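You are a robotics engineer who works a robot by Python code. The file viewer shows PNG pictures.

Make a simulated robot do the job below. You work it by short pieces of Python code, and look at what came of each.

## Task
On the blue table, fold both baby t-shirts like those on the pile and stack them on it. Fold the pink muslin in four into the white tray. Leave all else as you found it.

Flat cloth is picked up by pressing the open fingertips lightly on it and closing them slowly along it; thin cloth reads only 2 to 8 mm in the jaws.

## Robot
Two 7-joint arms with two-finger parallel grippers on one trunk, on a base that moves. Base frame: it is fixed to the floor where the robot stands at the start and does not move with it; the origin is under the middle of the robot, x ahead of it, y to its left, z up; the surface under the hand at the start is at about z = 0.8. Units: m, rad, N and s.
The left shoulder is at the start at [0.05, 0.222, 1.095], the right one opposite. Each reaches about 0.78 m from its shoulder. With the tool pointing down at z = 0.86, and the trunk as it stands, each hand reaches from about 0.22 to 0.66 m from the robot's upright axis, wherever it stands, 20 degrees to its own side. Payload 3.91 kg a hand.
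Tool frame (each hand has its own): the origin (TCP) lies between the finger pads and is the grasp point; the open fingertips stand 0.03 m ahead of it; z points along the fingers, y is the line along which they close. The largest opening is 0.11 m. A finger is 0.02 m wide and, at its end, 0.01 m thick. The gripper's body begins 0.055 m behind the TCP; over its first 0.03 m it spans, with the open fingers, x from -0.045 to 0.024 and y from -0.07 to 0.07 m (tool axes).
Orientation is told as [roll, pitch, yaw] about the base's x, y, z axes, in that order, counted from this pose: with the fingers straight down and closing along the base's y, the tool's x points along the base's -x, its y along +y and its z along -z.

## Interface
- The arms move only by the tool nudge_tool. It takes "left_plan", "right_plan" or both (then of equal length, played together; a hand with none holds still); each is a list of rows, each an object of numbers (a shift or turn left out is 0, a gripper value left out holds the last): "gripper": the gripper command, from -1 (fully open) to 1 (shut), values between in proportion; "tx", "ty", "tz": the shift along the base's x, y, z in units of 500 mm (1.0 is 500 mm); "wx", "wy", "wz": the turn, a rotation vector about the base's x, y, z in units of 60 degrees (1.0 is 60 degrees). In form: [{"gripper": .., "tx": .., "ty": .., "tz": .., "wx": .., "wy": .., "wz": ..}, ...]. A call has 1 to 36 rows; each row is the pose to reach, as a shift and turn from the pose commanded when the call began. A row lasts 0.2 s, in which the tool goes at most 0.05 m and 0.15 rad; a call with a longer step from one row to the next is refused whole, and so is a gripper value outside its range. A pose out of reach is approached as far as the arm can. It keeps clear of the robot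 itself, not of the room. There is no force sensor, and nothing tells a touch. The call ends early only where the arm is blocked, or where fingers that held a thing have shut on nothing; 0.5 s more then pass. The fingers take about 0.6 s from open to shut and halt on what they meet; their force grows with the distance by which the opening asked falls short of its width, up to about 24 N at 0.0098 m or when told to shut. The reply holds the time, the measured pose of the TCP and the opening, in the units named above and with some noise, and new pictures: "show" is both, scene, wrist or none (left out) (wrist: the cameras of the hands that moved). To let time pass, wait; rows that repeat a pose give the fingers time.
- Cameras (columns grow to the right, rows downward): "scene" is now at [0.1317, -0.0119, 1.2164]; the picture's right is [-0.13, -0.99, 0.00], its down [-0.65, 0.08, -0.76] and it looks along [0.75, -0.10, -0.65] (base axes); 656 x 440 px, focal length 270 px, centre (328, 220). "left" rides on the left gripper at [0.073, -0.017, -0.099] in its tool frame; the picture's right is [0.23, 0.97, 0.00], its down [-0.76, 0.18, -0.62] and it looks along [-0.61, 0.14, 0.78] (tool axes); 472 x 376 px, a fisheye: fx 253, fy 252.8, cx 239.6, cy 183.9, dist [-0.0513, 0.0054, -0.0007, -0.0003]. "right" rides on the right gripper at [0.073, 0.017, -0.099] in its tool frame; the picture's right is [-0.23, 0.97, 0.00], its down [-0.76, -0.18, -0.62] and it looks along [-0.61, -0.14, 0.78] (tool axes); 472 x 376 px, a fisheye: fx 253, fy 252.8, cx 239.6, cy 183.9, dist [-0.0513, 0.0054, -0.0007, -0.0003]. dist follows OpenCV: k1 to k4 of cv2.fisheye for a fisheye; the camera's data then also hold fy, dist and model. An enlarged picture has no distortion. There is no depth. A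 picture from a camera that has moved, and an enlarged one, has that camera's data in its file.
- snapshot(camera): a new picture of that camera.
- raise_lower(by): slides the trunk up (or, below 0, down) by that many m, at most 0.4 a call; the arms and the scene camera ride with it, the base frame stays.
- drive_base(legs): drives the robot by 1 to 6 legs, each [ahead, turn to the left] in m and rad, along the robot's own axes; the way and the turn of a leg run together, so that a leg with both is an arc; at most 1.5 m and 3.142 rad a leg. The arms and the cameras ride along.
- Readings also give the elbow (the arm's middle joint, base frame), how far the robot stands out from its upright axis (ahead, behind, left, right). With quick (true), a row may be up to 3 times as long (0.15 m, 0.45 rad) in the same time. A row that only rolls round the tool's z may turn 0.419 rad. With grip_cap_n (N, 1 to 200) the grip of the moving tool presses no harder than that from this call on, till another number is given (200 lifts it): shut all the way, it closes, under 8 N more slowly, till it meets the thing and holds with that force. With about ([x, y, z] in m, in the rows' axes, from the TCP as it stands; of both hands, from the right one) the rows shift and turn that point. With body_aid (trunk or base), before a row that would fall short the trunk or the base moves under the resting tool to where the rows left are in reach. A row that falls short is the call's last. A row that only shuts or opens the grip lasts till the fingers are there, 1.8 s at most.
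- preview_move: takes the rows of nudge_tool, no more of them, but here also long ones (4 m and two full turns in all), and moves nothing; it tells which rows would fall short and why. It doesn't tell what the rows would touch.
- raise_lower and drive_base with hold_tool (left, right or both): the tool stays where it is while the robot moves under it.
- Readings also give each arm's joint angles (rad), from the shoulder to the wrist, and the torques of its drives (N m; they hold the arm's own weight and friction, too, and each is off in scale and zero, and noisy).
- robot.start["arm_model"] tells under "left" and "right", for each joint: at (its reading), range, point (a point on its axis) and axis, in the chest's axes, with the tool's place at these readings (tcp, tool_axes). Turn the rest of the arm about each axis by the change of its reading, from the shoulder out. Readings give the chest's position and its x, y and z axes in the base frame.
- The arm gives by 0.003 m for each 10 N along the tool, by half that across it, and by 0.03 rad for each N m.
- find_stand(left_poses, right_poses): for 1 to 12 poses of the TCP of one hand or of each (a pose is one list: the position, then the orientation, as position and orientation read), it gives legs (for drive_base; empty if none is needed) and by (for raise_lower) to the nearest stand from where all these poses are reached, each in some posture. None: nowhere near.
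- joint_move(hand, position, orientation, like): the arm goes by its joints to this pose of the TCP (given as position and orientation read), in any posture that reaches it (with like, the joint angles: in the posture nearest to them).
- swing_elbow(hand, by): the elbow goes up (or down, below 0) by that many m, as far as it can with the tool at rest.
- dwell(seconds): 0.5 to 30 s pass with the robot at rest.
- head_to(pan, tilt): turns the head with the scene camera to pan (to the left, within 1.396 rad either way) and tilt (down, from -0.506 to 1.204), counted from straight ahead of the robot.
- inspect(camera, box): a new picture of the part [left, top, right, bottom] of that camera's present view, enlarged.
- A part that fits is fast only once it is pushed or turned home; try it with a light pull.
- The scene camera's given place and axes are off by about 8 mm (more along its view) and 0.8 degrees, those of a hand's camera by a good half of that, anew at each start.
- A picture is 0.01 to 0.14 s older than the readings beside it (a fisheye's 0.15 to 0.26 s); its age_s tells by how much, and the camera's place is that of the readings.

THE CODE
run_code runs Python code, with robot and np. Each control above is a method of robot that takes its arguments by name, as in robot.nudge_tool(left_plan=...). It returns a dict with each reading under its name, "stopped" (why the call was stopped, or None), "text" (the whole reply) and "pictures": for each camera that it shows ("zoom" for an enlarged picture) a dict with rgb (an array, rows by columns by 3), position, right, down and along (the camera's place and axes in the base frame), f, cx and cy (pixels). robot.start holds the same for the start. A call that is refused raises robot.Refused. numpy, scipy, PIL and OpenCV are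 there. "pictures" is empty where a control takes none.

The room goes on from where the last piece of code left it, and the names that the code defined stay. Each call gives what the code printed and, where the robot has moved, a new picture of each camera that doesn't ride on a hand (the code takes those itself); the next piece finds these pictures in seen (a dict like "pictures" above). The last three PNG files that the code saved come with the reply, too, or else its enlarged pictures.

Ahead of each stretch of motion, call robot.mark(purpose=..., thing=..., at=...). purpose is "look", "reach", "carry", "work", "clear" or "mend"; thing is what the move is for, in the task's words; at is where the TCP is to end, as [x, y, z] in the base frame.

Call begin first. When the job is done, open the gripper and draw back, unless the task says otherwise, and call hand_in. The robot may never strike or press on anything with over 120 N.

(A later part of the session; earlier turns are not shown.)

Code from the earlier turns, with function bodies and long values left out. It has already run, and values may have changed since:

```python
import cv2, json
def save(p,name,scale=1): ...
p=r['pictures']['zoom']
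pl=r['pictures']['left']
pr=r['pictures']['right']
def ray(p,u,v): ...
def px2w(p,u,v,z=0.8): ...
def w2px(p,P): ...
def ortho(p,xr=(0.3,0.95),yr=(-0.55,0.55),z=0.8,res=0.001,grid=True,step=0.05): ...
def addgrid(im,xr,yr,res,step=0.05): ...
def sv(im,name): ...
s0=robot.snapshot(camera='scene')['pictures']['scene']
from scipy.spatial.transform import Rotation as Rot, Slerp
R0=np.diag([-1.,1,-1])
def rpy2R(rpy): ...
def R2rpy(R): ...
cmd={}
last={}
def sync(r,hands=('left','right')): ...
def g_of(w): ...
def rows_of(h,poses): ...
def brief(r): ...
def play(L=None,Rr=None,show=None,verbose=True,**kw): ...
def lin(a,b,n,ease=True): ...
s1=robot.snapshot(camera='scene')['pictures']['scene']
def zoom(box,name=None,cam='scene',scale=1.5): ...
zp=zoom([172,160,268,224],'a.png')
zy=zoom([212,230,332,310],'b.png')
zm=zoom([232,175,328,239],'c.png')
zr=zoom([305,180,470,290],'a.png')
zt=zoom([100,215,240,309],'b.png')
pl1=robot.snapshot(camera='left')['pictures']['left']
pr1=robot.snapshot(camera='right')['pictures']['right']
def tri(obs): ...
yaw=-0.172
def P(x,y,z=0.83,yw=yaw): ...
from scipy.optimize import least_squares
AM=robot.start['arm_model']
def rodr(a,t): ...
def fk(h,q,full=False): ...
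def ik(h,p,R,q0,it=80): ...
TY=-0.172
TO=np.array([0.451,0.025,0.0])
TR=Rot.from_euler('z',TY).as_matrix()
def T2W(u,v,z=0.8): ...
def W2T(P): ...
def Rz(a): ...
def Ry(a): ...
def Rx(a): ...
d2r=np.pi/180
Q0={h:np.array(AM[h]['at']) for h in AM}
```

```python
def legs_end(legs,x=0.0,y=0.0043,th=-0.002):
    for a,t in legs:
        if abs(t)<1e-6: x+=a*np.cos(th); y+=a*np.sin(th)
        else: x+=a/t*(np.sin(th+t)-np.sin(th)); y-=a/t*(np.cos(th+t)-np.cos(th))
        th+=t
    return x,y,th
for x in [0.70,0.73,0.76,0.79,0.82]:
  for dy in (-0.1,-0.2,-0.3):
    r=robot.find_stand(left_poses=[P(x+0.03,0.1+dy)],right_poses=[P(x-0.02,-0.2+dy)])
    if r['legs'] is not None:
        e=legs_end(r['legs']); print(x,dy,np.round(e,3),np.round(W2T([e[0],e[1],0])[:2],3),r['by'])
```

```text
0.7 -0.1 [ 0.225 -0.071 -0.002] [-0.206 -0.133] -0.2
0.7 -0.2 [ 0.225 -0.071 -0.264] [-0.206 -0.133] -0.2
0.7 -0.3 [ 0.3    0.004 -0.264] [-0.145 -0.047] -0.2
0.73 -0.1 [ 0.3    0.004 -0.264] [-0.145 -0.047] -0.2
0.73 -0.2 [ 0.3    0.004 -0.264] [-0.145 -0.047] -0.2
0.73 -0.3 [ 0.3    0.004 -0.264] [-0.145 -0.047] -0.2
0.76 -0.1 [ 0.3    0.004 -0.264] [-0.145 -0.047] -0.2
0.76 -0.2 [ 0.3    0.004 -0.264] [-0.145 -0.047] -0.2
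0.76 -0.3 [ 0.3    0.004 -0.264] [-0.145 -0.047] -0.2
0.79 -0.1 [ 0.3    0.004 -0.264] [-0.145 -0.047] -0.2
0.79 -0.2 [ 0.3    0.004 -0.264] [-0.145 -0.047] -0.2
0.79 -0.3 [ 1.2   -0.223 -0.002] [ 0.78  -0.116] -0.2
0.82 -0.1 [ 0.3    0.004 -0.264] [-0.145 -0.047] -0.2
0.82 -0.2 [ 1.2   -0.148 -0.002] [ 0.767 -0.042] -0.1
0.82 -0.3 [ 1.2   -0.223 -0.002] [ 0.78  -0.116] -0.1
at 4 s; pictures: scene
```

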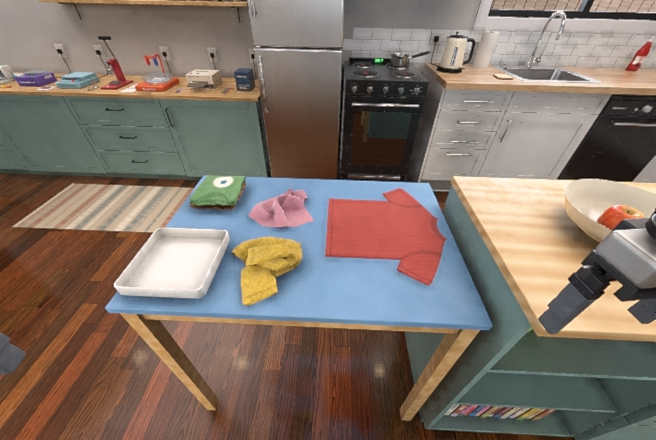

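```python
tgt=T2W(-0.18,-0.135,0)
f=lambda z: np.array(legs_end([[z[0],z[1]],[z[0],z[2]]]))-[tgt[0],tgt[1],TY]
z=least_squares(f,[0.13,-0.5,0.3]).x; print(tgt,z)
robot.mark(purpose='reach',thing='red baby t-shirt',at=[0.43,-0.46,1.09])
r=robot.drive_base(legs=[[float(z[0]),float(z[1])],[float(z[0]),float(z[2])]]); sync(r); print(r['text'])
r=robot.head_to(pan=0.0,tilt=1.0); s2=r['pictures']['scene']; last.update(r)
print({k:v for k,v in s2.items() if k!='rgb'})
```

```text
[ 0.25055032 -0.07720043  0.        ] [ 0.13303791 -0.53970557  0.36970557]
time: 7.4
left_position: [0.5766, 0.231, 1.091]
left_orientation: [0.0, 0.002, -0.164]
left_width: 0.1099
left_joint angles: [1.651, 1.682, -1.403, 2.339, 1.738, -1.754, 0.672]
left_joint torques: [2.43, -1.34, 4.11, -0.14, 0.1, 0.06, 0.07]
left_elbow: [0.372, 0.427, 1.226]
right_position: [0.4412, -0.4557, 1.0909]
right_orientation: [0.0, 0.0, -0.166]
right_width: 0.1099
right_joint angles: [1.707, 1.698, -1.435, 2.442, -1.372, 1.758, -2.381]
right_joint torques: [3.19, -1.06, 3.8, -0.7, 0.06, -0.05, 0.04]
right_elbow: [0.196, -0.598, 1.223]
trunk travel left (down, up): [-0.465, 0.017]
robot x, y, heading: [0.2544, -0.08, -0.172]
stands out: [0.32, 0.29, 0.58, 0.58]
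chest position: [0.2513, -0.0796, 1.2233]
chest axes: [[0.9862, -0.1653, -0.0004], [0.1653, 0.9862, -0.0002], [0.0004, 0.0001, 1.0]]
head pan, tilt: [-0.129, 0.712]
{'position': array([ 0.3651, -0.0989,  1.3208]), 'right': array([-0.1645, -0.9864,  0.    ]), 'down': array([-0.8299,  0.1384, -0.5404]), 'along': array([ 0.5331, -0.0889, -0.8414]), 'f': 269.7, 'cx': 328.0, 'cy': 220.0, 'age_s': 0.039}
at 9 s; pictures: scene
```

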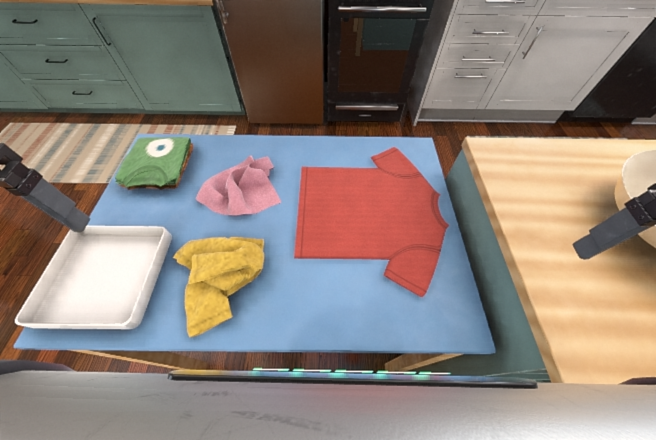

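```python
ZT=0.80
CAL={'scene':np.zeros(6),'left':np.zeros(6),'right':np.zeros(6)}
def corr(p,cam='scene',c=None):
    c=CAL[cam] if c is None else c
    B=np.array([p['right'],p['down'],p['along']]).T
    B2=B@Rot.from_rotvec(c[:3]).as_matrix(); q=dict(p)
    q['right'],q['down'],q['along']=B2.T; q['position']=np.array(p['position'])+B@c[3:]
    return q
def T2Wa(U,V,Z): return TO+np.stack([U,V,Z],-1)@TR.T
def orthoT(p,ur,vr,z=None,res=0.001):
    z=ZT if z is None else z
    us=ur[1]-res*np.arange(int(round((ur[1]-ur[0])/res))); vs=vr[1]-res*np.arange(int(round((vr[1]-vr[0])/res)))
    U,V=np.meshgrid(us,vs,indexing='ij')
    uv=w2px(p,T2Wa(U,V,np.full_like(U,z))).astype(np.float32)
    return cv2.remap(np.ascontiguousarray(p['rgb'].astype(np.uint8)),uv[...,0],uv[...,1],cv2.INTER_CUBIC)
def boxfor(ur,vr,z=None,z2=None):
    z=ZT if z is None else z
    s=corr(robot.snapshot(camera='scene')['pictures']['scene'])
    uv=np.array([w2px(s,T2W(u,v,zz)) for u in ur for v in vr for zz in ([z] if z2 is None else [z,z2])])
    a=np.clip(uv.min(0),0,[655,439]); b=np.clip(uv.max(0),1,[656,440])
    return [int(a[0]),int(a[1]),int(np.ceil(b[0])),int(np.ceil(b[1]))]
def top(ur,vr,name='o.png',z=None,res=None,raw=None,step=0.05):
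    p=corr(robot.inspect(camera='scene',box=boxfor(ur,vr,z))['pictures']['zoom'])
    if res is None: res=max(ur[1]-ur[0],(vr[1]-vr[0])*0.8)/880
    im=addgrid(orthoT(p,ur,vr,z,res),ur,vr,res,step)
    if raw: save(p,raw,1.5)
    sv(im,name); return p
top((-0.03,0.6),(-0.5,0.5))
zA=zoom([280,135,470,305],'a.png')
zF1=zoom([40,185,120,245]); zF2=zoom([555,215,635,275])
sv(np.hstack([zF1['rgb'],zF2['rgb']]).astype(np.uint8),'b.png')
print(zA['rgb'].shape,zF1['rgb'].shape)
```

```text
(440, 656, 3) (440, 656, 3)
at 9 s; pictures: o.png, a.png, b.png
```

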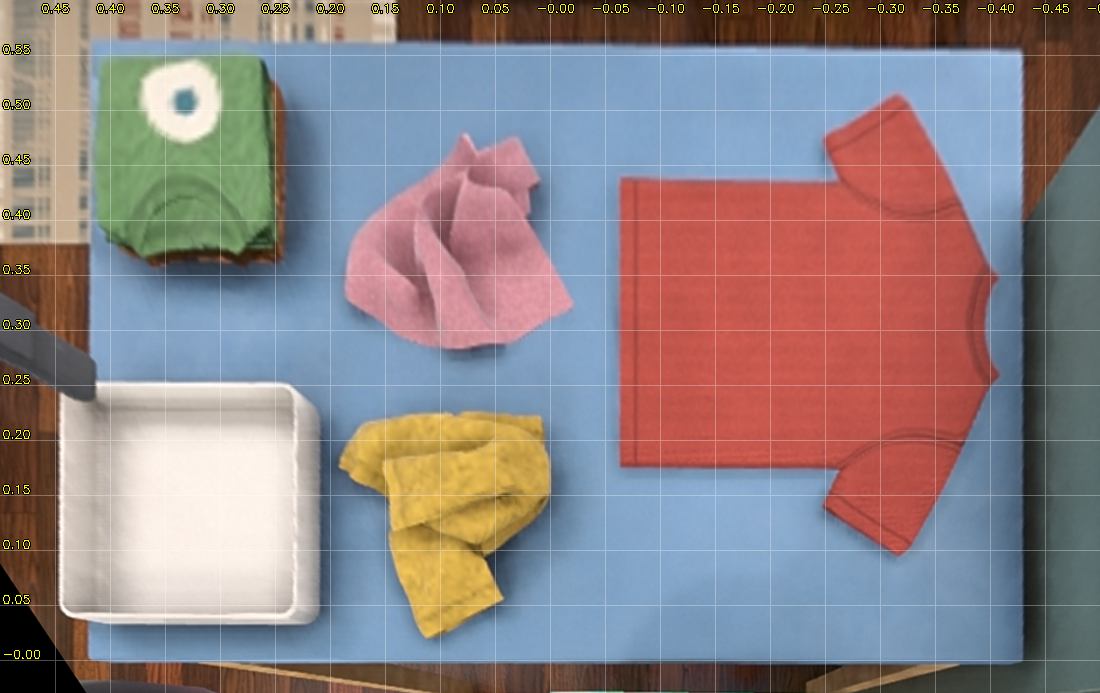

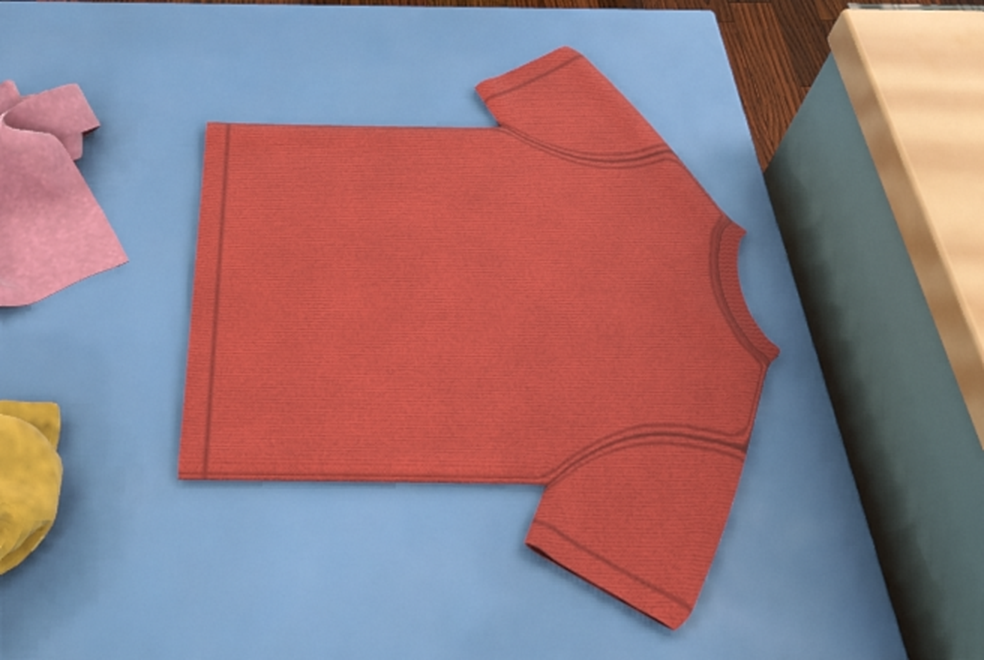

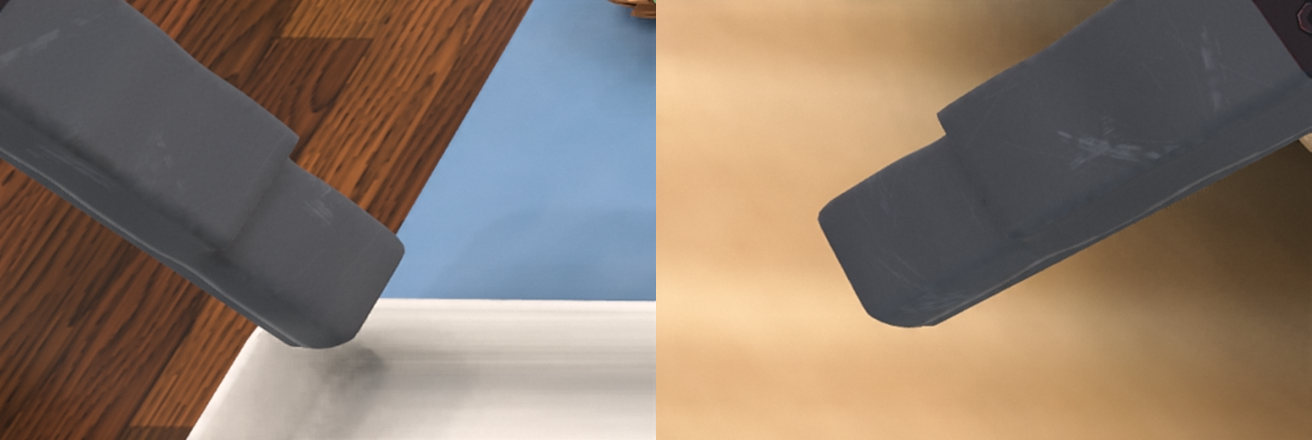

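```python
def fingerpts(r,h):
    p=np.array(r[h+'_position']); R=rpy2R(r[h+'_orientation']); w=r[h+'_width']/2
    out=[]
    for s in (-1,1):
        out.append([p+R@np.array([x,s*y,0.03]) for x,y in [(-.01,w),(.01,w),(.01,w+.01),(-.01,w+.01)]])
    return np.array(out)
def drawf(p,r,hs=('left','right'),scale=1.5):
    im=cv2.resize(p['rgb'].astype(np.uint8),None,fx=scale,fy=scale,interpolation=cv2.INTER_CUBIC)
    for h in hs:
        for q in fingerpts(r,h):
            uv=(w2px(p,q)+0.0)*scale
            if np.abs(uv).max()<5000: cv2.polylines(im,[np.round(uv).astype(np.int32)],True,(0,255,0),1)
    return im
sv(np.hstack([drawf(zF1,last,scale=1),drawf(zF2,last,scale=1)]),'b.png')
zp2=zoom([105,128,205,198],'a.png')
zy2=zoom([150,228,290,342],'c.png')
```

```text
at 9 s; pictures: b.png, a.png, c.png
```

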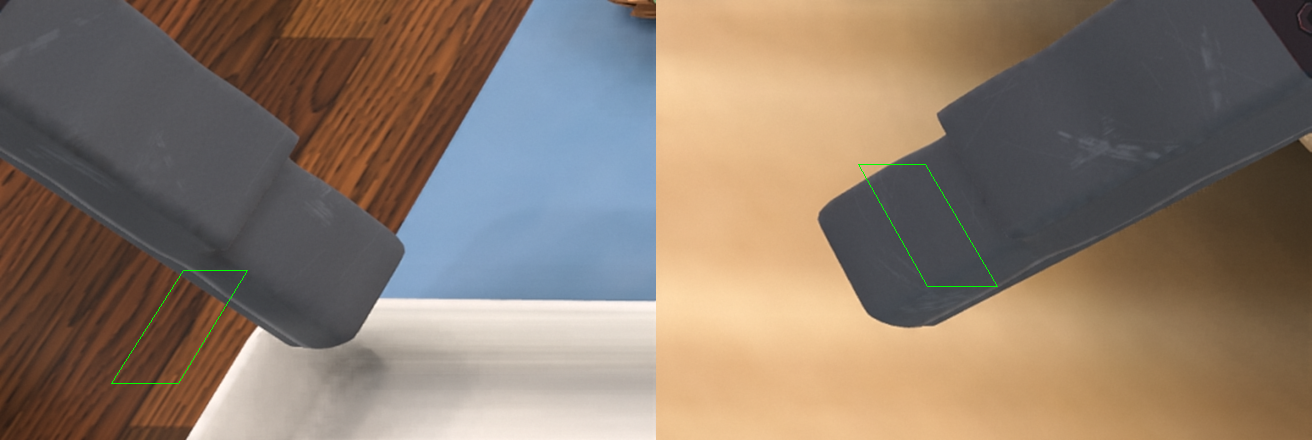

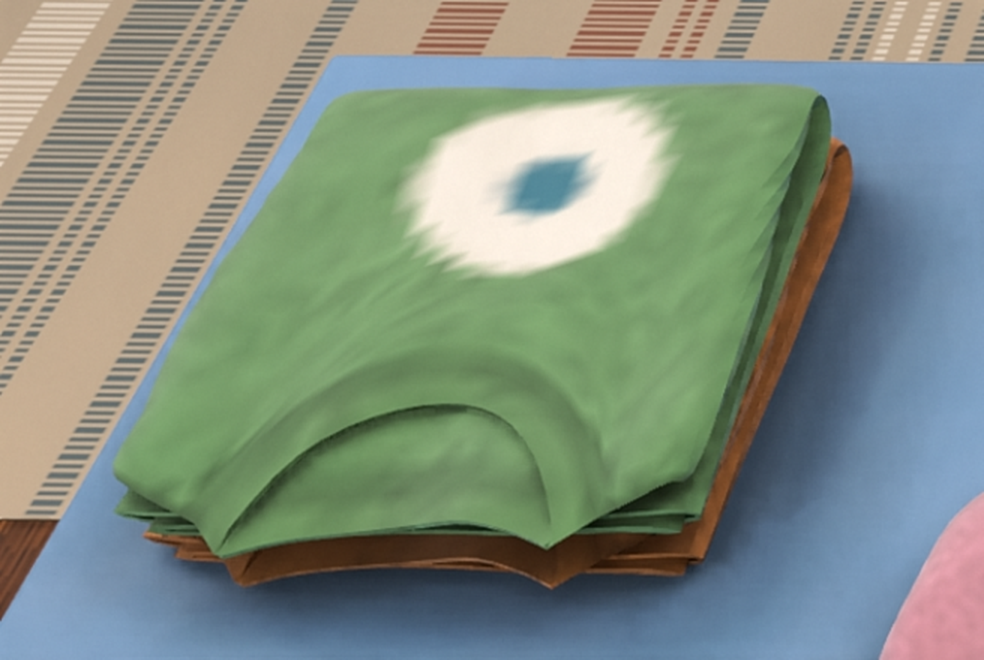

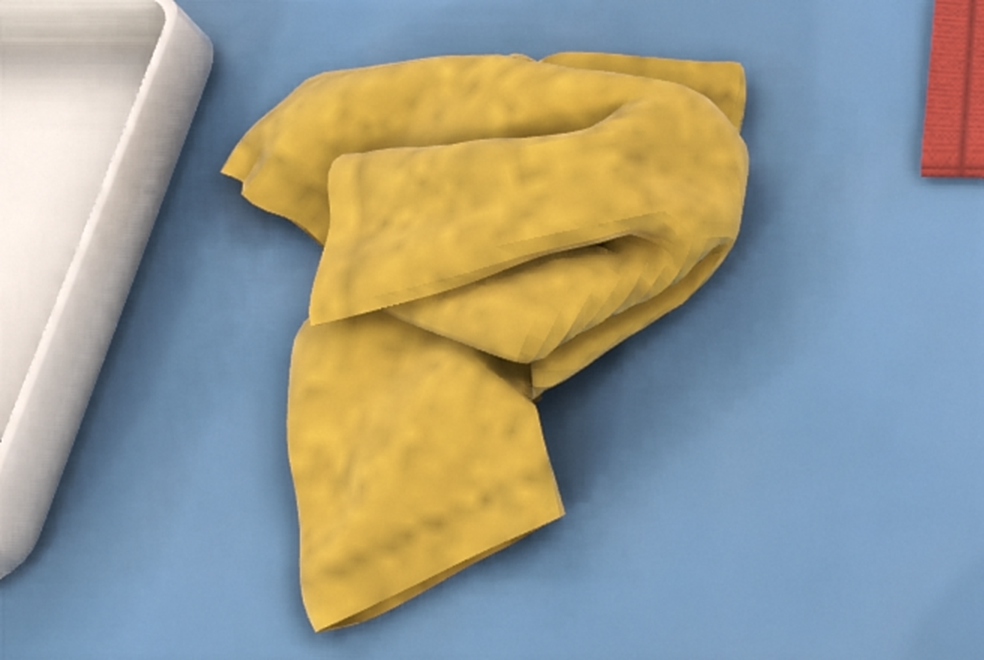

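```python
z0=p if isinstance(p,dict) else None
print(z0['f'],z0['cx'])
OBS={ # name: (plane offset or None, [(cam,pic,u,v)])
'BL':(0.0,[('scene',zp,330/1.5,161/1.5),('scene',zp2,331/1.5,56/1.5)]),
'BR':(0.0,[('scene',zr,740/1.5,21/1.5),('scene',zA,714/1.5,11/1.5)]),
'FL':(0.0,[('scene',zt,39/1.5,654/1.5),('scene',s2,14,346),('left',pl1,519/2,380/2),('left',pl,802/2,414/2),('scene',z0,25,335)]),
'FR':(0.0,[('scene',s1,491.5,325),('right',pr1,439/2,274/2),('right',pr,187/2,264/2),('scene',s0,521,291),('scene',s2,495.5,351)]),
'hemF':(0.004,[('scene',zr,143/1.5,112/1.5),('scene',zA,208/1.5,123/1.5),('scene',z0,590,100)]),
'hemN':(0.003,[('scene',zr,121/1.5,460/1.5),('scene',zA,179/1.5,479/1.5),('right',pr,677/2,421/2),('scene',z0,581,221)]),
'slv':(0.004,[('scene',zr,548/1.5,538/1.5),('scene',zA,527/1.5,544/1.5),('right',pr1,634/2,393/2),('right',pr,454/2,402/2)]),
'c1':(0.004,[('scene',zr,795/1.5,237/1.5),('scene',zA,746/1.5,232/1.5)]),
'c2':(0.004,[('scene',zr,845/1.5,355/1.5),('scene',zA,779/1.5,353/1.5)]),
'ysl':(None,[('scene',zy,267/1.5,622/1.5),('scene',zy2,317/1.5,631/1.5),('left',pl,466/2,312/2),('scene',z0,376,329),('right',pr,889/2,263/2),('right',pr1,912/2,294/2)]),
'gc1':(None,[('scene',zp,260/1.5,468/1.5),('scene',zp2,221/1.5,557/1.5)]),
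'gc2':(None,[('scene',zp,531/1.5,466/1.5),('scene',zp2,549/1.5,548/1.5)]),
'gflower':(None,[('scene',zp,531/1.5,229/1.5),('scene',zp2,547/1.5,185/1.5)]),
'gNL':(None,[('scene',zp,174/1.5,440/1.5),('scene',zp2,114/1.5,514/1.5)]),
'gFR':(None,[('scene',zp,751/1.5,174/1.5),('scene',zp2,824/1.5,97/1.5)]),
'gNR':(None,[('scene',zp,655/1.5,422/1.5),('scene',zp2,692/1.5,475/1.5)]),
'mR':(0.002,[('scene',zm,838/1.5,469/1.5),('scene',zA,128/1.5,261/1.5),('scene',z0,552,146)]),
}
def tool(r,h,x,y,z): return np.array(r[h+'_position'])+rpy2R(r[h+'_orientation'])@np.array([x,y,z])
KNOWN=[(zF1,tool(last,'left',0,-0.063,0.03),378,293),(zF2,tool(last,'right',0,0.063,0.03),188,265),
(z0,tool(robot.start,'left',0.009,-0.059,0.03),423,305),(z0,tool(robot.start,'left',0.009,0.059,0.03),219,321),
(s0,tool(robot.start,'right',0.009,0.059,0.03),391,250),(s0,tool(robot.start,'right',0.009,-0.059,0.03),474,243)]
def calib(ztfix=None):
    names=list(OBS); X0=[tri([(o[1],o[2],o[3]) for o in OBS[n][1]])[0] for n in names]
    def res(x):
        c={'scene':x[:6],'left':x[6:12],'right':x[12:18]}; zt=x[18]; out=[]
        for cam,s in (('scene',1),('left',0.6),('right',0.6)):
            out+=list(c[cam][:3]/(0.01*s))+list(c[cam][3:]/(np.array([0.006,0.006,0.012])*s))
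        if ztfix: out.append((zt-ztfix)/0.0005)
        for i,n in enumerate(names):
            X=x[19+3*i:22+3*i]
            if OBS[n][0] is not None: out.append((X[2]-zt-OBS[n][0])/0.0015)
            for cam,pp,u,v in OBS[n][1]:
                sg=max(0.8,pp['f']*0.0012) if cam=='scene' else 1.3
                out+=list((w2px(corr(pp,cam,c[cam]),X)-[u,v])/sg)
        for pp,X,u,v in KNOWN:
            dist=np.linalg.norm(X-pp['position'])
            out+=list((w2px(corr(pp,'scene',c['scene']),X)-[u,v])/(pp['f']*0.0015/dist))
        return np.array(out)
    s=least_squares(res,np.r_[np.zeros(18),0.8,np.concatenate(X0)],loss='soft_l1',x_scale=0.01)
    x=s.x; print('cost',s.cost,len(s.fun),'zt',x[18]); print(np.round(x[:18].reshape(3,6),4))
    for i,n in enumerate(names): print(n,np.round(W2T(x[19+3*i:22+3*i]),4))
    print(np.round(s.fun[-2*len(KNOWN):],1))
    return x
x=calib()
```

```text
589.8 586.0
cost 18.44880303397177 140 zt 0.7994697577556702
[[ 0.0057 -0.0023 -0.0204 -0.0072  0.0001 -0.0194]
 [-0.0016 -0.0015 -0.0011 -0.0002  0.0007  0.0067]
 [-0.001  -0.0017 -0.0084 -0.0004 -0.0005  0.0027]]
BL [0.5625 0.4456 0.7997]
BR [ 0.5773 -0.4284  0.7996]
FL [-0.0152  0.4345  0.7983]
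FR [ 7.000e-04 -4.370e-01  7.991e-01]
hemF [ 0.4425 -0.0509  0.804 ]
hemN [ 0.1724 -0.0557  0.803 ]
slv [ 0.1394 -0.2459  0.8035]
c1 [ 0.3576 -0.4074  0.8032]
c2 [ 0.2652 -0.4085  0.8037]
ysl [0.0091 0.1202 0.804 ]
gc1 [0.336  0.364  0.8294]
gc2 [0.3383 0.2782 0.8335]
gflower [0.4678 0.3245 0.8357]
gNL [0.3498 0.3983 0.8284]
gFR [0.5078 0.2587 0.8356]
gNR [0.36   0.2465 0.8374]
mR [ 0.323  -0.0088  0.8015]
[-1.3  0.3 -0.7 -0.6 -1.2  0.3  1.2 -0.   0.7 -0.1  1.4  0.6]
at 9 s; pictures: none, as the robot has not moved
```

```python
CAL['scene']=x[:6].copy(); CAL['left']=x[6:12].copy(); CAL['right']=x[12:18].copy(); ZT=0.7995
TO=T2W(-0.007,0,0); TY=-0.154; TR=Rz(TY)
print('robot',W2T(last['chest position']))
top((-0.03,0.62),(-0.5,0.5))
top((0.05,0.57),(-0.45,0.0),'a.png',z=ZT+0.003)
top((0.3,0.57),(0.18,0.46),'b.png',z=ZT+0.034,res=0.0005,step=0.02)
```

```text
robot [-0.17424695 -0.13441693  1.2233    ]
at 9 s; pictures: o.png, a.png, b.png
```

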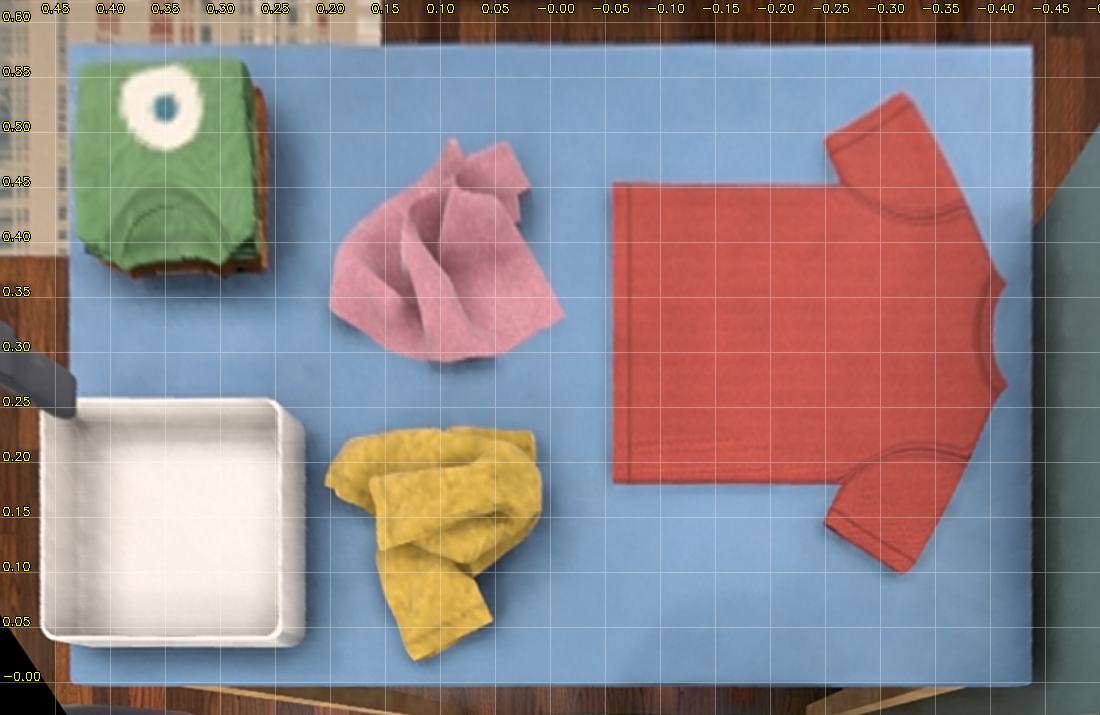

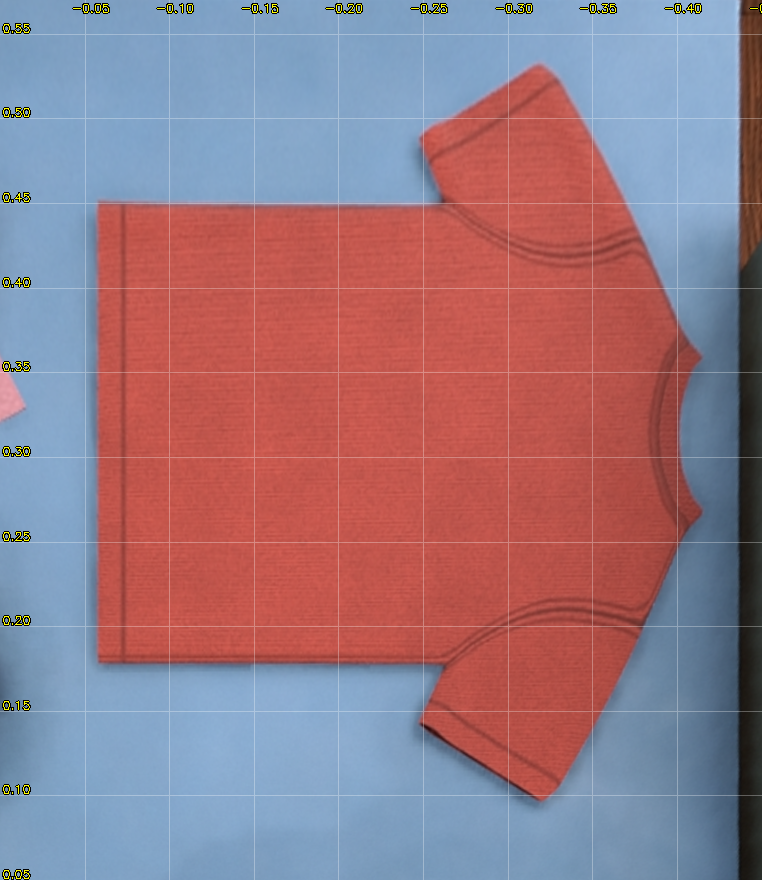

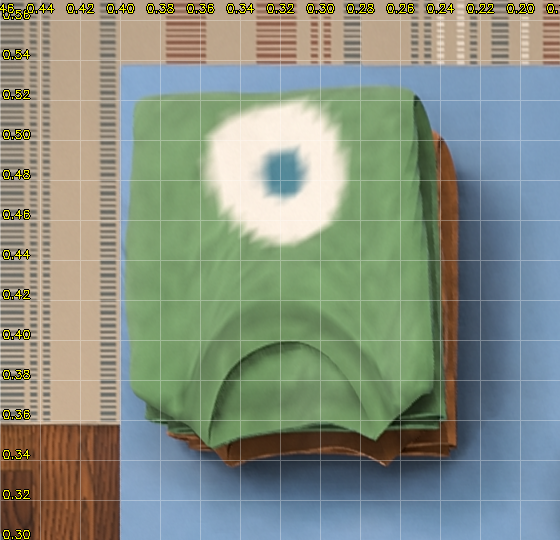

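```python
from scipy.interpolate import PchipInterpolator
# pose vector: [u,v,h(fingertip over table),yaw,a(fingers toward +u),b(fingers toward +v),w]
def pv2pose(x):
    R=TR@Rot.from_rotvec([x[5]*d2r,-x[4]*d2r,0]).as_matrix()@Rz(x[3]*d2r)@R0
    return [T2W(x[0],x[1],ZT+x[2])-0.03*R[:,2],R,g_of(x[6])]
def pose2pv(p,R,w,yawnear=0):
    t=W2T(np.array(p)+0.03*R[:,2]); Rl=TR.T@R; z=Rl[:,2]
    ang=np.arccos(np.clip(-z[2],-1,1)); n=np.hypot(z[0],z[1]); a,b=(ang*z[0]/n,ang*z[1]/n) if n>1e-9 else (0,0)
    M=Rot.from_rotvec([b,-a,0]).as_matrix().T@Rl@R0.T; yaw=np.arctan2(M[1,0],M[0,0])/d2r
    yaw+=360*np.round((yawnear-yaw)/360)
    return np.array([t[0],t[1],t[2]-ZT,yaw,a/d2r,b/d2r,w])
PV={h:pose2pv(cmd[h][0],cmd[h][1],0.11) for h in cmd}
def meas(h): return pose2pv(last[h+'_position'],rpy2R(last[h+'_orientation']),last[h+'_width'],PV[h][3])
def resync(r):
    sync(r)
    for h in cmd: PV[h]=pose2pv(cmd[h][0],cmd[h][1],PV[h][6],PV[h][3])
def plan(L=None,R=None,v=0.04,wv=0.13,gv=0.03,ease=0.5,nmin=1):
    W={h:np.array([PV[h]]+[np.array(q,float) for q in w]) for h,w in (('left',L),('right',R)) if w is not None}
    K=len(next(iter(W.values())))
    def cost(a,b):
        A,B=pv2pose(a),pv2pose(b)
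        return max(np.linalg.norm(A[0]-B[0])/v,np.linalg.norm(a[3:6]-b[3:6])*d2r/wv,abs(a[6]-b[6])/gv,1e-6)
    t=np.r_[0,np.cumsum([max(cost(W[h][k],W[h][k+1]) for h in W) for k in range(K-1)])]
    F={h:PchipInterpolator(t,W[h]) for h in W}
    tt=np.linspace(0,t[-1],40*K); D={h:F[h](tt) for h in W}
    c=np.r_[0,np.cumsum([max(cost(D[h][k],D[h][k+1]) for h in W) for k in range(len(tt)-1)])]
    n=max(nmin,int(np.ceil(c[-1]+2*ease)))
    sp=np.ones(n)
    if n>=3: sp[0]=sp[-1]=1-ease
    s=np.cumsum(sp)/sp.sum()*c[-1]
    ts=np.interp(s,c,tt); ts[-1]=t[-1]
    return {h:F[h](ts) for h in W}
def check(pl):
    n=len(next(iter(pl.values()))); idx=np.unique(np.linspace(0,n-1,min(n,36)).round().astype(int))
    r=robot.preview_move(**{h+'_plan':rows_of(h,[pv2pose(q) for q in pl[h][idx]]) for h in pl}); print('preview(%d rows):'%n,r['text']); return r['text'].startswith('every row is in reach')
def run(pl,show=None,**kw):
    r=play(*[[pv2pose(q) for q in pl[h]] if h in pl else None for h in ('left','right')],show=show,verbose=False,**kw)
    for h in pl: PV[h]=pose2pv(cmd[h][0],cmd[h][1],(1-cmd[h][2])*0.055,pl[h][-1][3])
    state(r); return r
def state(r=None):
    r=r or last
    print('t=%.1f'%r['time'],'chest',np.round(W2T(r['chest position']),3))
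    for h in ('left','right'):
        m=meas(h); print('  %s tip %s ang %s w %.4f | cmd h %.4f | q %s tq %s'%(h,np.round(m[:3],4),np.round(m[3:6],1),m[6],PV[h][2],np.round(r[h+'_joint angles'],2),r[h+'_joint torques']))
def mark(purpose,thing,pv): robot.mark(purpose=purpose,thing=thing,at=[float(c) for c in pv2pose(np.array(pv,float))[0]])
def go(L=None,R=None,show=None,pre=True,kw={},**k):
    pl=plan(L,R,**k)
    if pre and not check(pl): print('NOT RUN'); return None
    return run(pl,show,**kw)
np.set_printoptions(suppress=True,linewidth=200)
state()
gl=[0.186,-0.082,0.02,-90,0,0,0.045]
n=np.array([0.832,-0.555]); c=np.array([0.116,-0.289])+0.007*n
gr=[c[0],c[1],0.02,-123.7,0,0,0.045]
pl=plan(L=[[0.17,-0.02,0.10,-75,0,0,0.06],gl],R=[[0.115,-0.33,0.13,-100,0,0,0.06],gr])
if check(pl):
    mark('reach','red baby t-shirt',gl); r=run(pl,show='wrist')
    save(r['pictures']['left'],'l.png',1.5); save(r['pictures']['right'],'r.png',1.5)
    zz=zoom([270,190,470,324]); sv(drawf(corr(zz),last),'a.png')
```

```text
t=8.6 chest [-0.174 -0.134  1.223]
  left tip [0.0994 0.2225 0.2617] ang [-0.6 -0.1  0. ] w 0.1099 | cmd h 0.2615 | q [ 1.65  1.68 -1.4   2.34  1.74 -1.75  0.67] tq [2.66, -1.2, 4.16, -0.24, 0.13, 0.05, 0.05]
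  right tip [ 0.0714 -0.4768  0.2615] ang [-0.7  0.   0. ] w 0.1099 | cmd h 0.2614 | q [ 1.71  1.7  -1.44  2.44 -1.37  1.76 -2.38] tq [3.34, -0.76, 3.77, -0.55, 0.04, -0.07, 0.01]
preview(18 rows): every row is in reach
t=12.8 chest [-0.174 -0.134  1.223]
  left tip [ 0.1858 -0.0821  0.0198] ang [-90.   -0.1   0.2] w 0.0440 | cmd h 0.0200 | q [ 1.21  0.43 -1.78  1.79  1.16 -1.31 -0.1 ] tq [9.83, -0.29, 4.66, 2.76, 0.03, 0.12, 0.09]
  right tip [ 0.1214 -0.2931  0.0196] ang [-123.9   -0.1    0.1] w 0.0440 | cmd h 0.0200 | q [ 1.11  0.82 -1.77  2.14 -2.14  1.31  0.44] tq [7.05, 3.45, 3.85, 2.69, 0.05, -0.14, -0.03]
at 13 s; pictures: scene, l.png, r.png, a.png
```

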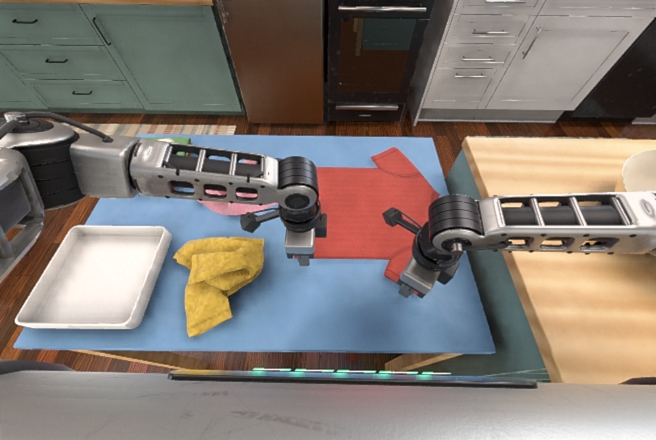

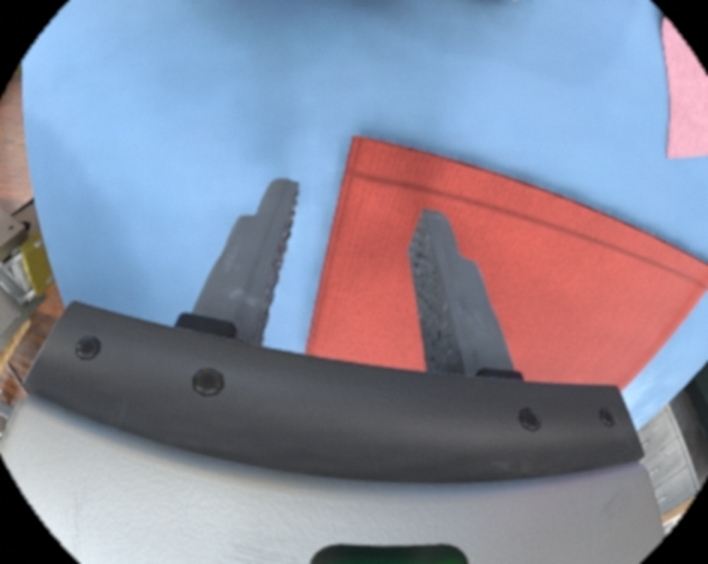

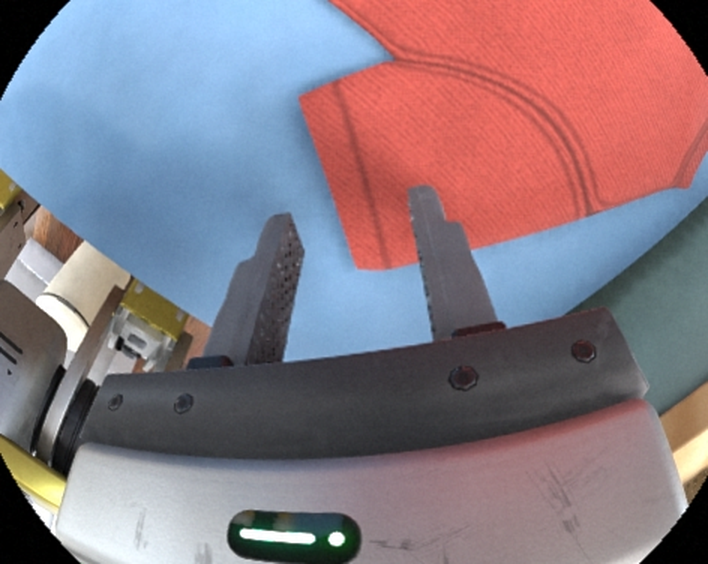

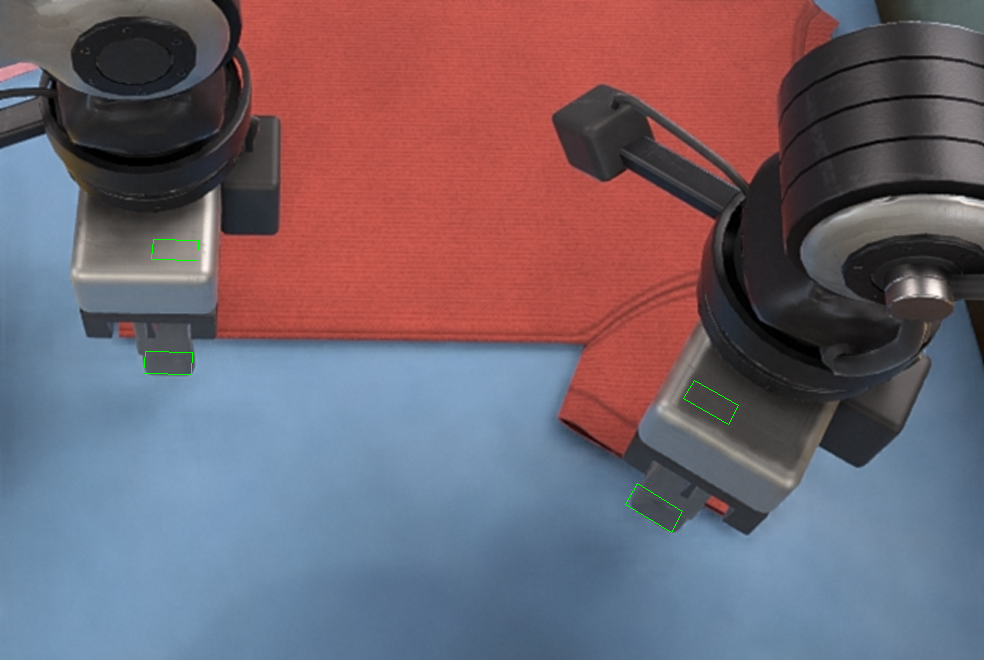

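```python
wl=corr(r['pictures']['left'],'left'); wr=corr(r['pictures']['right'],'right')
print(W2T(tri([(wl,355/1.5,137/1.5),(corr(zA),179/1.5,479/1.5),(corr(zr),121/1.5,460/1.5)])[0]))
print(W2T(tri([(wr,300/1.5,98/1.5),(corr(zA),527/1.5,544/1.5),(corr(zr),548/1.5,538/1.5)])[0]))
print(W2T(tri([(wr,691/1.5,187/1.5),(corr(zA),779/1.5,353/1.5),(corr(zr),845/1.5,355/1.5)])[0]))
def at(h,**k):
    x=PV[h].copy()
    for key,val in k.items():
        names=['u','v','h','yaw','a','b','w']
        if key in names: x[names.index(key)]=val
        else: x[names.index(key[1:])]+=val
    return x
r=go(L=[at('left',h=0.0)],R=[at('right',h=0.0)],v=0.008,pre=False,show='wrist')
save(r['pictures']['left'],'l.png',1.5); save(r['pictures']['right'],'r.png',1.5)
```

```text
[ 0.17802457 -0.0583224   0.80223959]
[ 0.13980865 -0.24637882  0.80729797]
[ 0.27002512 -0.41626824  0.7984671 ]
Traceback (most recent call last):
  File "code17", line 13, in <module>
    r=go(L=[at('left',h=0.0)],R=[at('right',h=0.0)],v=0.008,pre=False,show='wrist')
            ~~^^^^^^^^^^^^^^
TypeError: at() got multiple values for argument 'h'
at 13 s; pictures: none, as the robot has not moved
```

```python
def at(hand,**k):
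    x=PV[hand].copy(); names=['u','v','h','yaw','a','b','w']
    for key,val in k.items():
        if key in names: x[names.index(key)]=val
        else: x[names.index(key[1:])]+=val
    return x
def wr2(r=None,name='w.png'):
    ims=[]
    for h in ('left','right'):
        p=robot.snapshot(camera=h)['pictures'][h]; WP[h]=corr(p,h)
        ims.append(cv2.resize(p['rgb'].astype(np.uint8),None,fx=1.5,fy=1.5,interpolation=cv2.INTER_CUBIC))
    sv(np.hstack(ims),name)
WP={}
r=go(L=[at('left',h=0.0)],R=[at('right',h=0.0)],v=0.008,pre=False)
wr2()
```

```text
t=13.8 chest [-0.175 -0.134  1.223]
  left tip [ 0.1861 -0.0821  0.0027] ang [-89.9   0.2   0.1] w 0.0440 | cmd h -0.0000 | q [ 1.18  0.42 -1.79  1.75  1.13 -1.28 -0.11] tq [8.54, -0.95, 3.39, 2.27, 0.05, 0.4, 0.11]
  right tip [ 0.1222 -0.2929  0.0026] ang [-123.8    0.2    0. ] w 0.0440 | cmd h -0.0000 | q [ 1.08  0.8  -1.79  2.1  -2.18  1.28  0.43] tq [5.65, 1.25, 2.76, 1.51, -0.02, -0.51, 0.0]
at 14 s; pictures: scene, w.png
```

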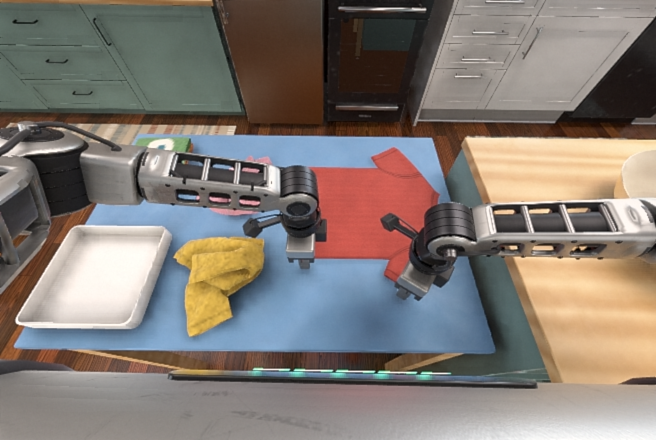

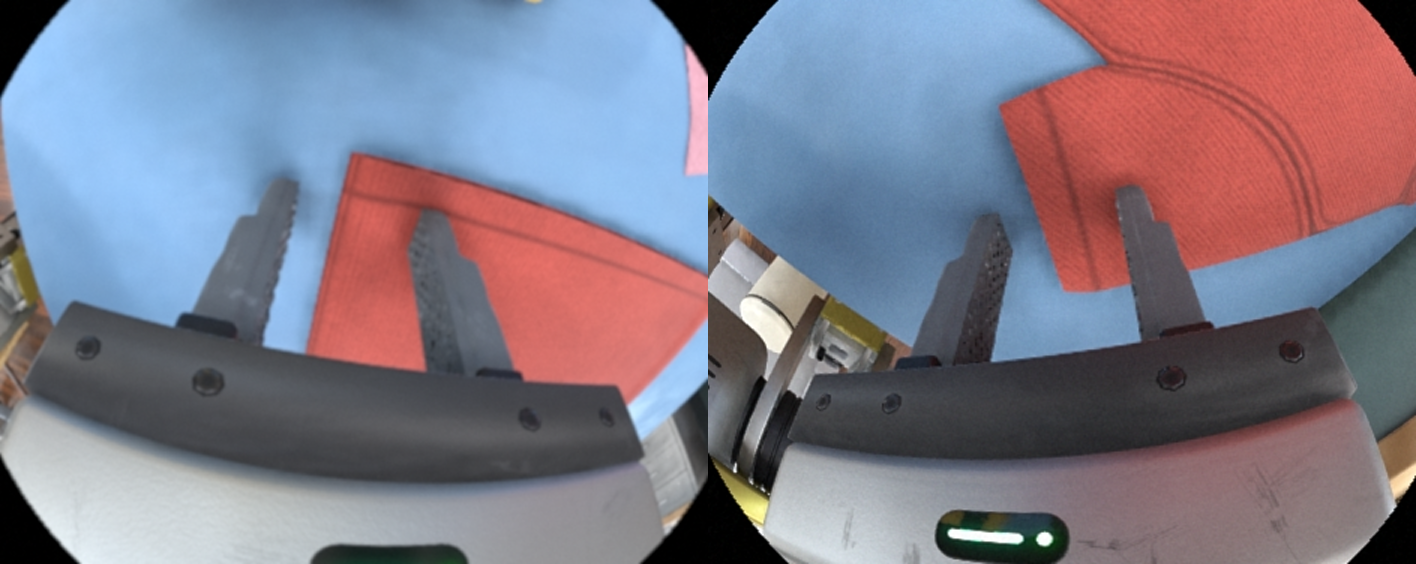

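```python
def close_rows(hand,shift=(0,0),n=6,wend=0.014):
    x0=PV[hand].copy(); rows=[]
    for i in range(1,n+1):
        x=x0.copy(); x[6]=x0[6]+(wend-x0[6])*i/n; x[:2]+=np.array(shift)*(x0[6]-x[6])/(x0[6]-0.004); rows.append(x)
    x=x0.copy(); x[6]=0; x[:2]+=np.array(shift); rows.append(x)
    return np.array(rows)
mark('work','red baby t-shirt',PV['left'])
r=run({'left':close_rows('left'),'right':close_rows('right')}); wr2()
```

```text
t=21.4 chest [-0.175 -0.134  1.223]
  left tip [ 0.1868 -0.0828  0.0027] ang [-90.    0.4  -0.1] w 0.0037 | cmd h -0.0000 | q [ 1.18  0.42 -1.79  1.76  1.12 -1.28 -0.11] tq [8.01, -1.25, 3.14, 2.25, 0.3, 0.31, 0.04]
  right tip [ 0.1228 -0.2927  0.0027] ang [-123.5    0.1   -0.2] w 0.0052 | cmd h -0.0000 | q [ 1.08  0.8  -1.79  2.1  -2.18  1.29  0.43] tq [5.62, 2.8, 2.38, 1.84, 0.22, -0.17, 0.01]
at 21 s; pictures: scene, w.png
```

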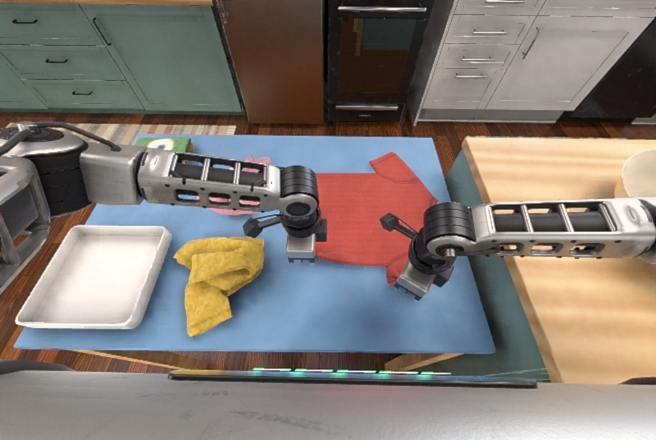

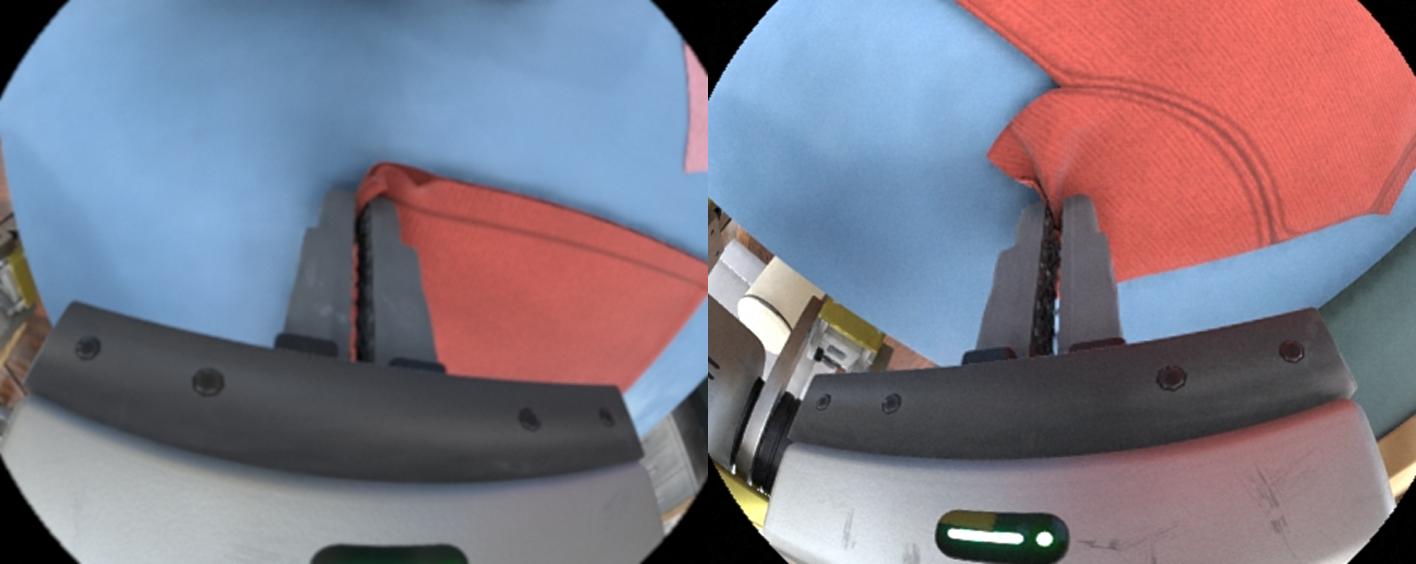

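```python
L=[at('left',h=0.018,du=-0.012,dv=0.002),at('left',h=0.025,du=-0.058,dv=0.012)]
R=[at('right',h=0.018,du=-0.012,dv=0.002),at('right',h=0.025,du=-0.058,dv=0.012)]
mark('work','red baby t-shirt',L[-1])
r=go(L,R,v=0.02); wr2()
top((0.0,0.52),(-0.45,0.05),'a.png',z=ZT+0.004)
```

```text
preview(5 rows): every row is in reach
t=22.9 chest [-0.174 -0.134  1.223]
  left tip [ 0.1276 -0.0698  0.0252] ang [-90.   -0.1  -0.1] w 0.0033 | cmd h 0.0250 | q [ 1.19  0.5  -1.82  2.02  1.07 -1.35  0.07] tq [8.64, -0.55, 4.24, 2.68, 0.23, 0.14, 0.02]
  right tip [ 0.0635 -0.2804  0.0251] ang [-123.5   -0.2   -0.2] w 0.0048 | cmd h 0.0250 | q [ 1.04  0.81 -1.81  2.31 -2.27  1.4   0.62] tq [6.56, 3.21, 3.57, 2.92, 0.11, -0.07, -0.02]
at 23 s; pictures: scene, w.png, a.png
```

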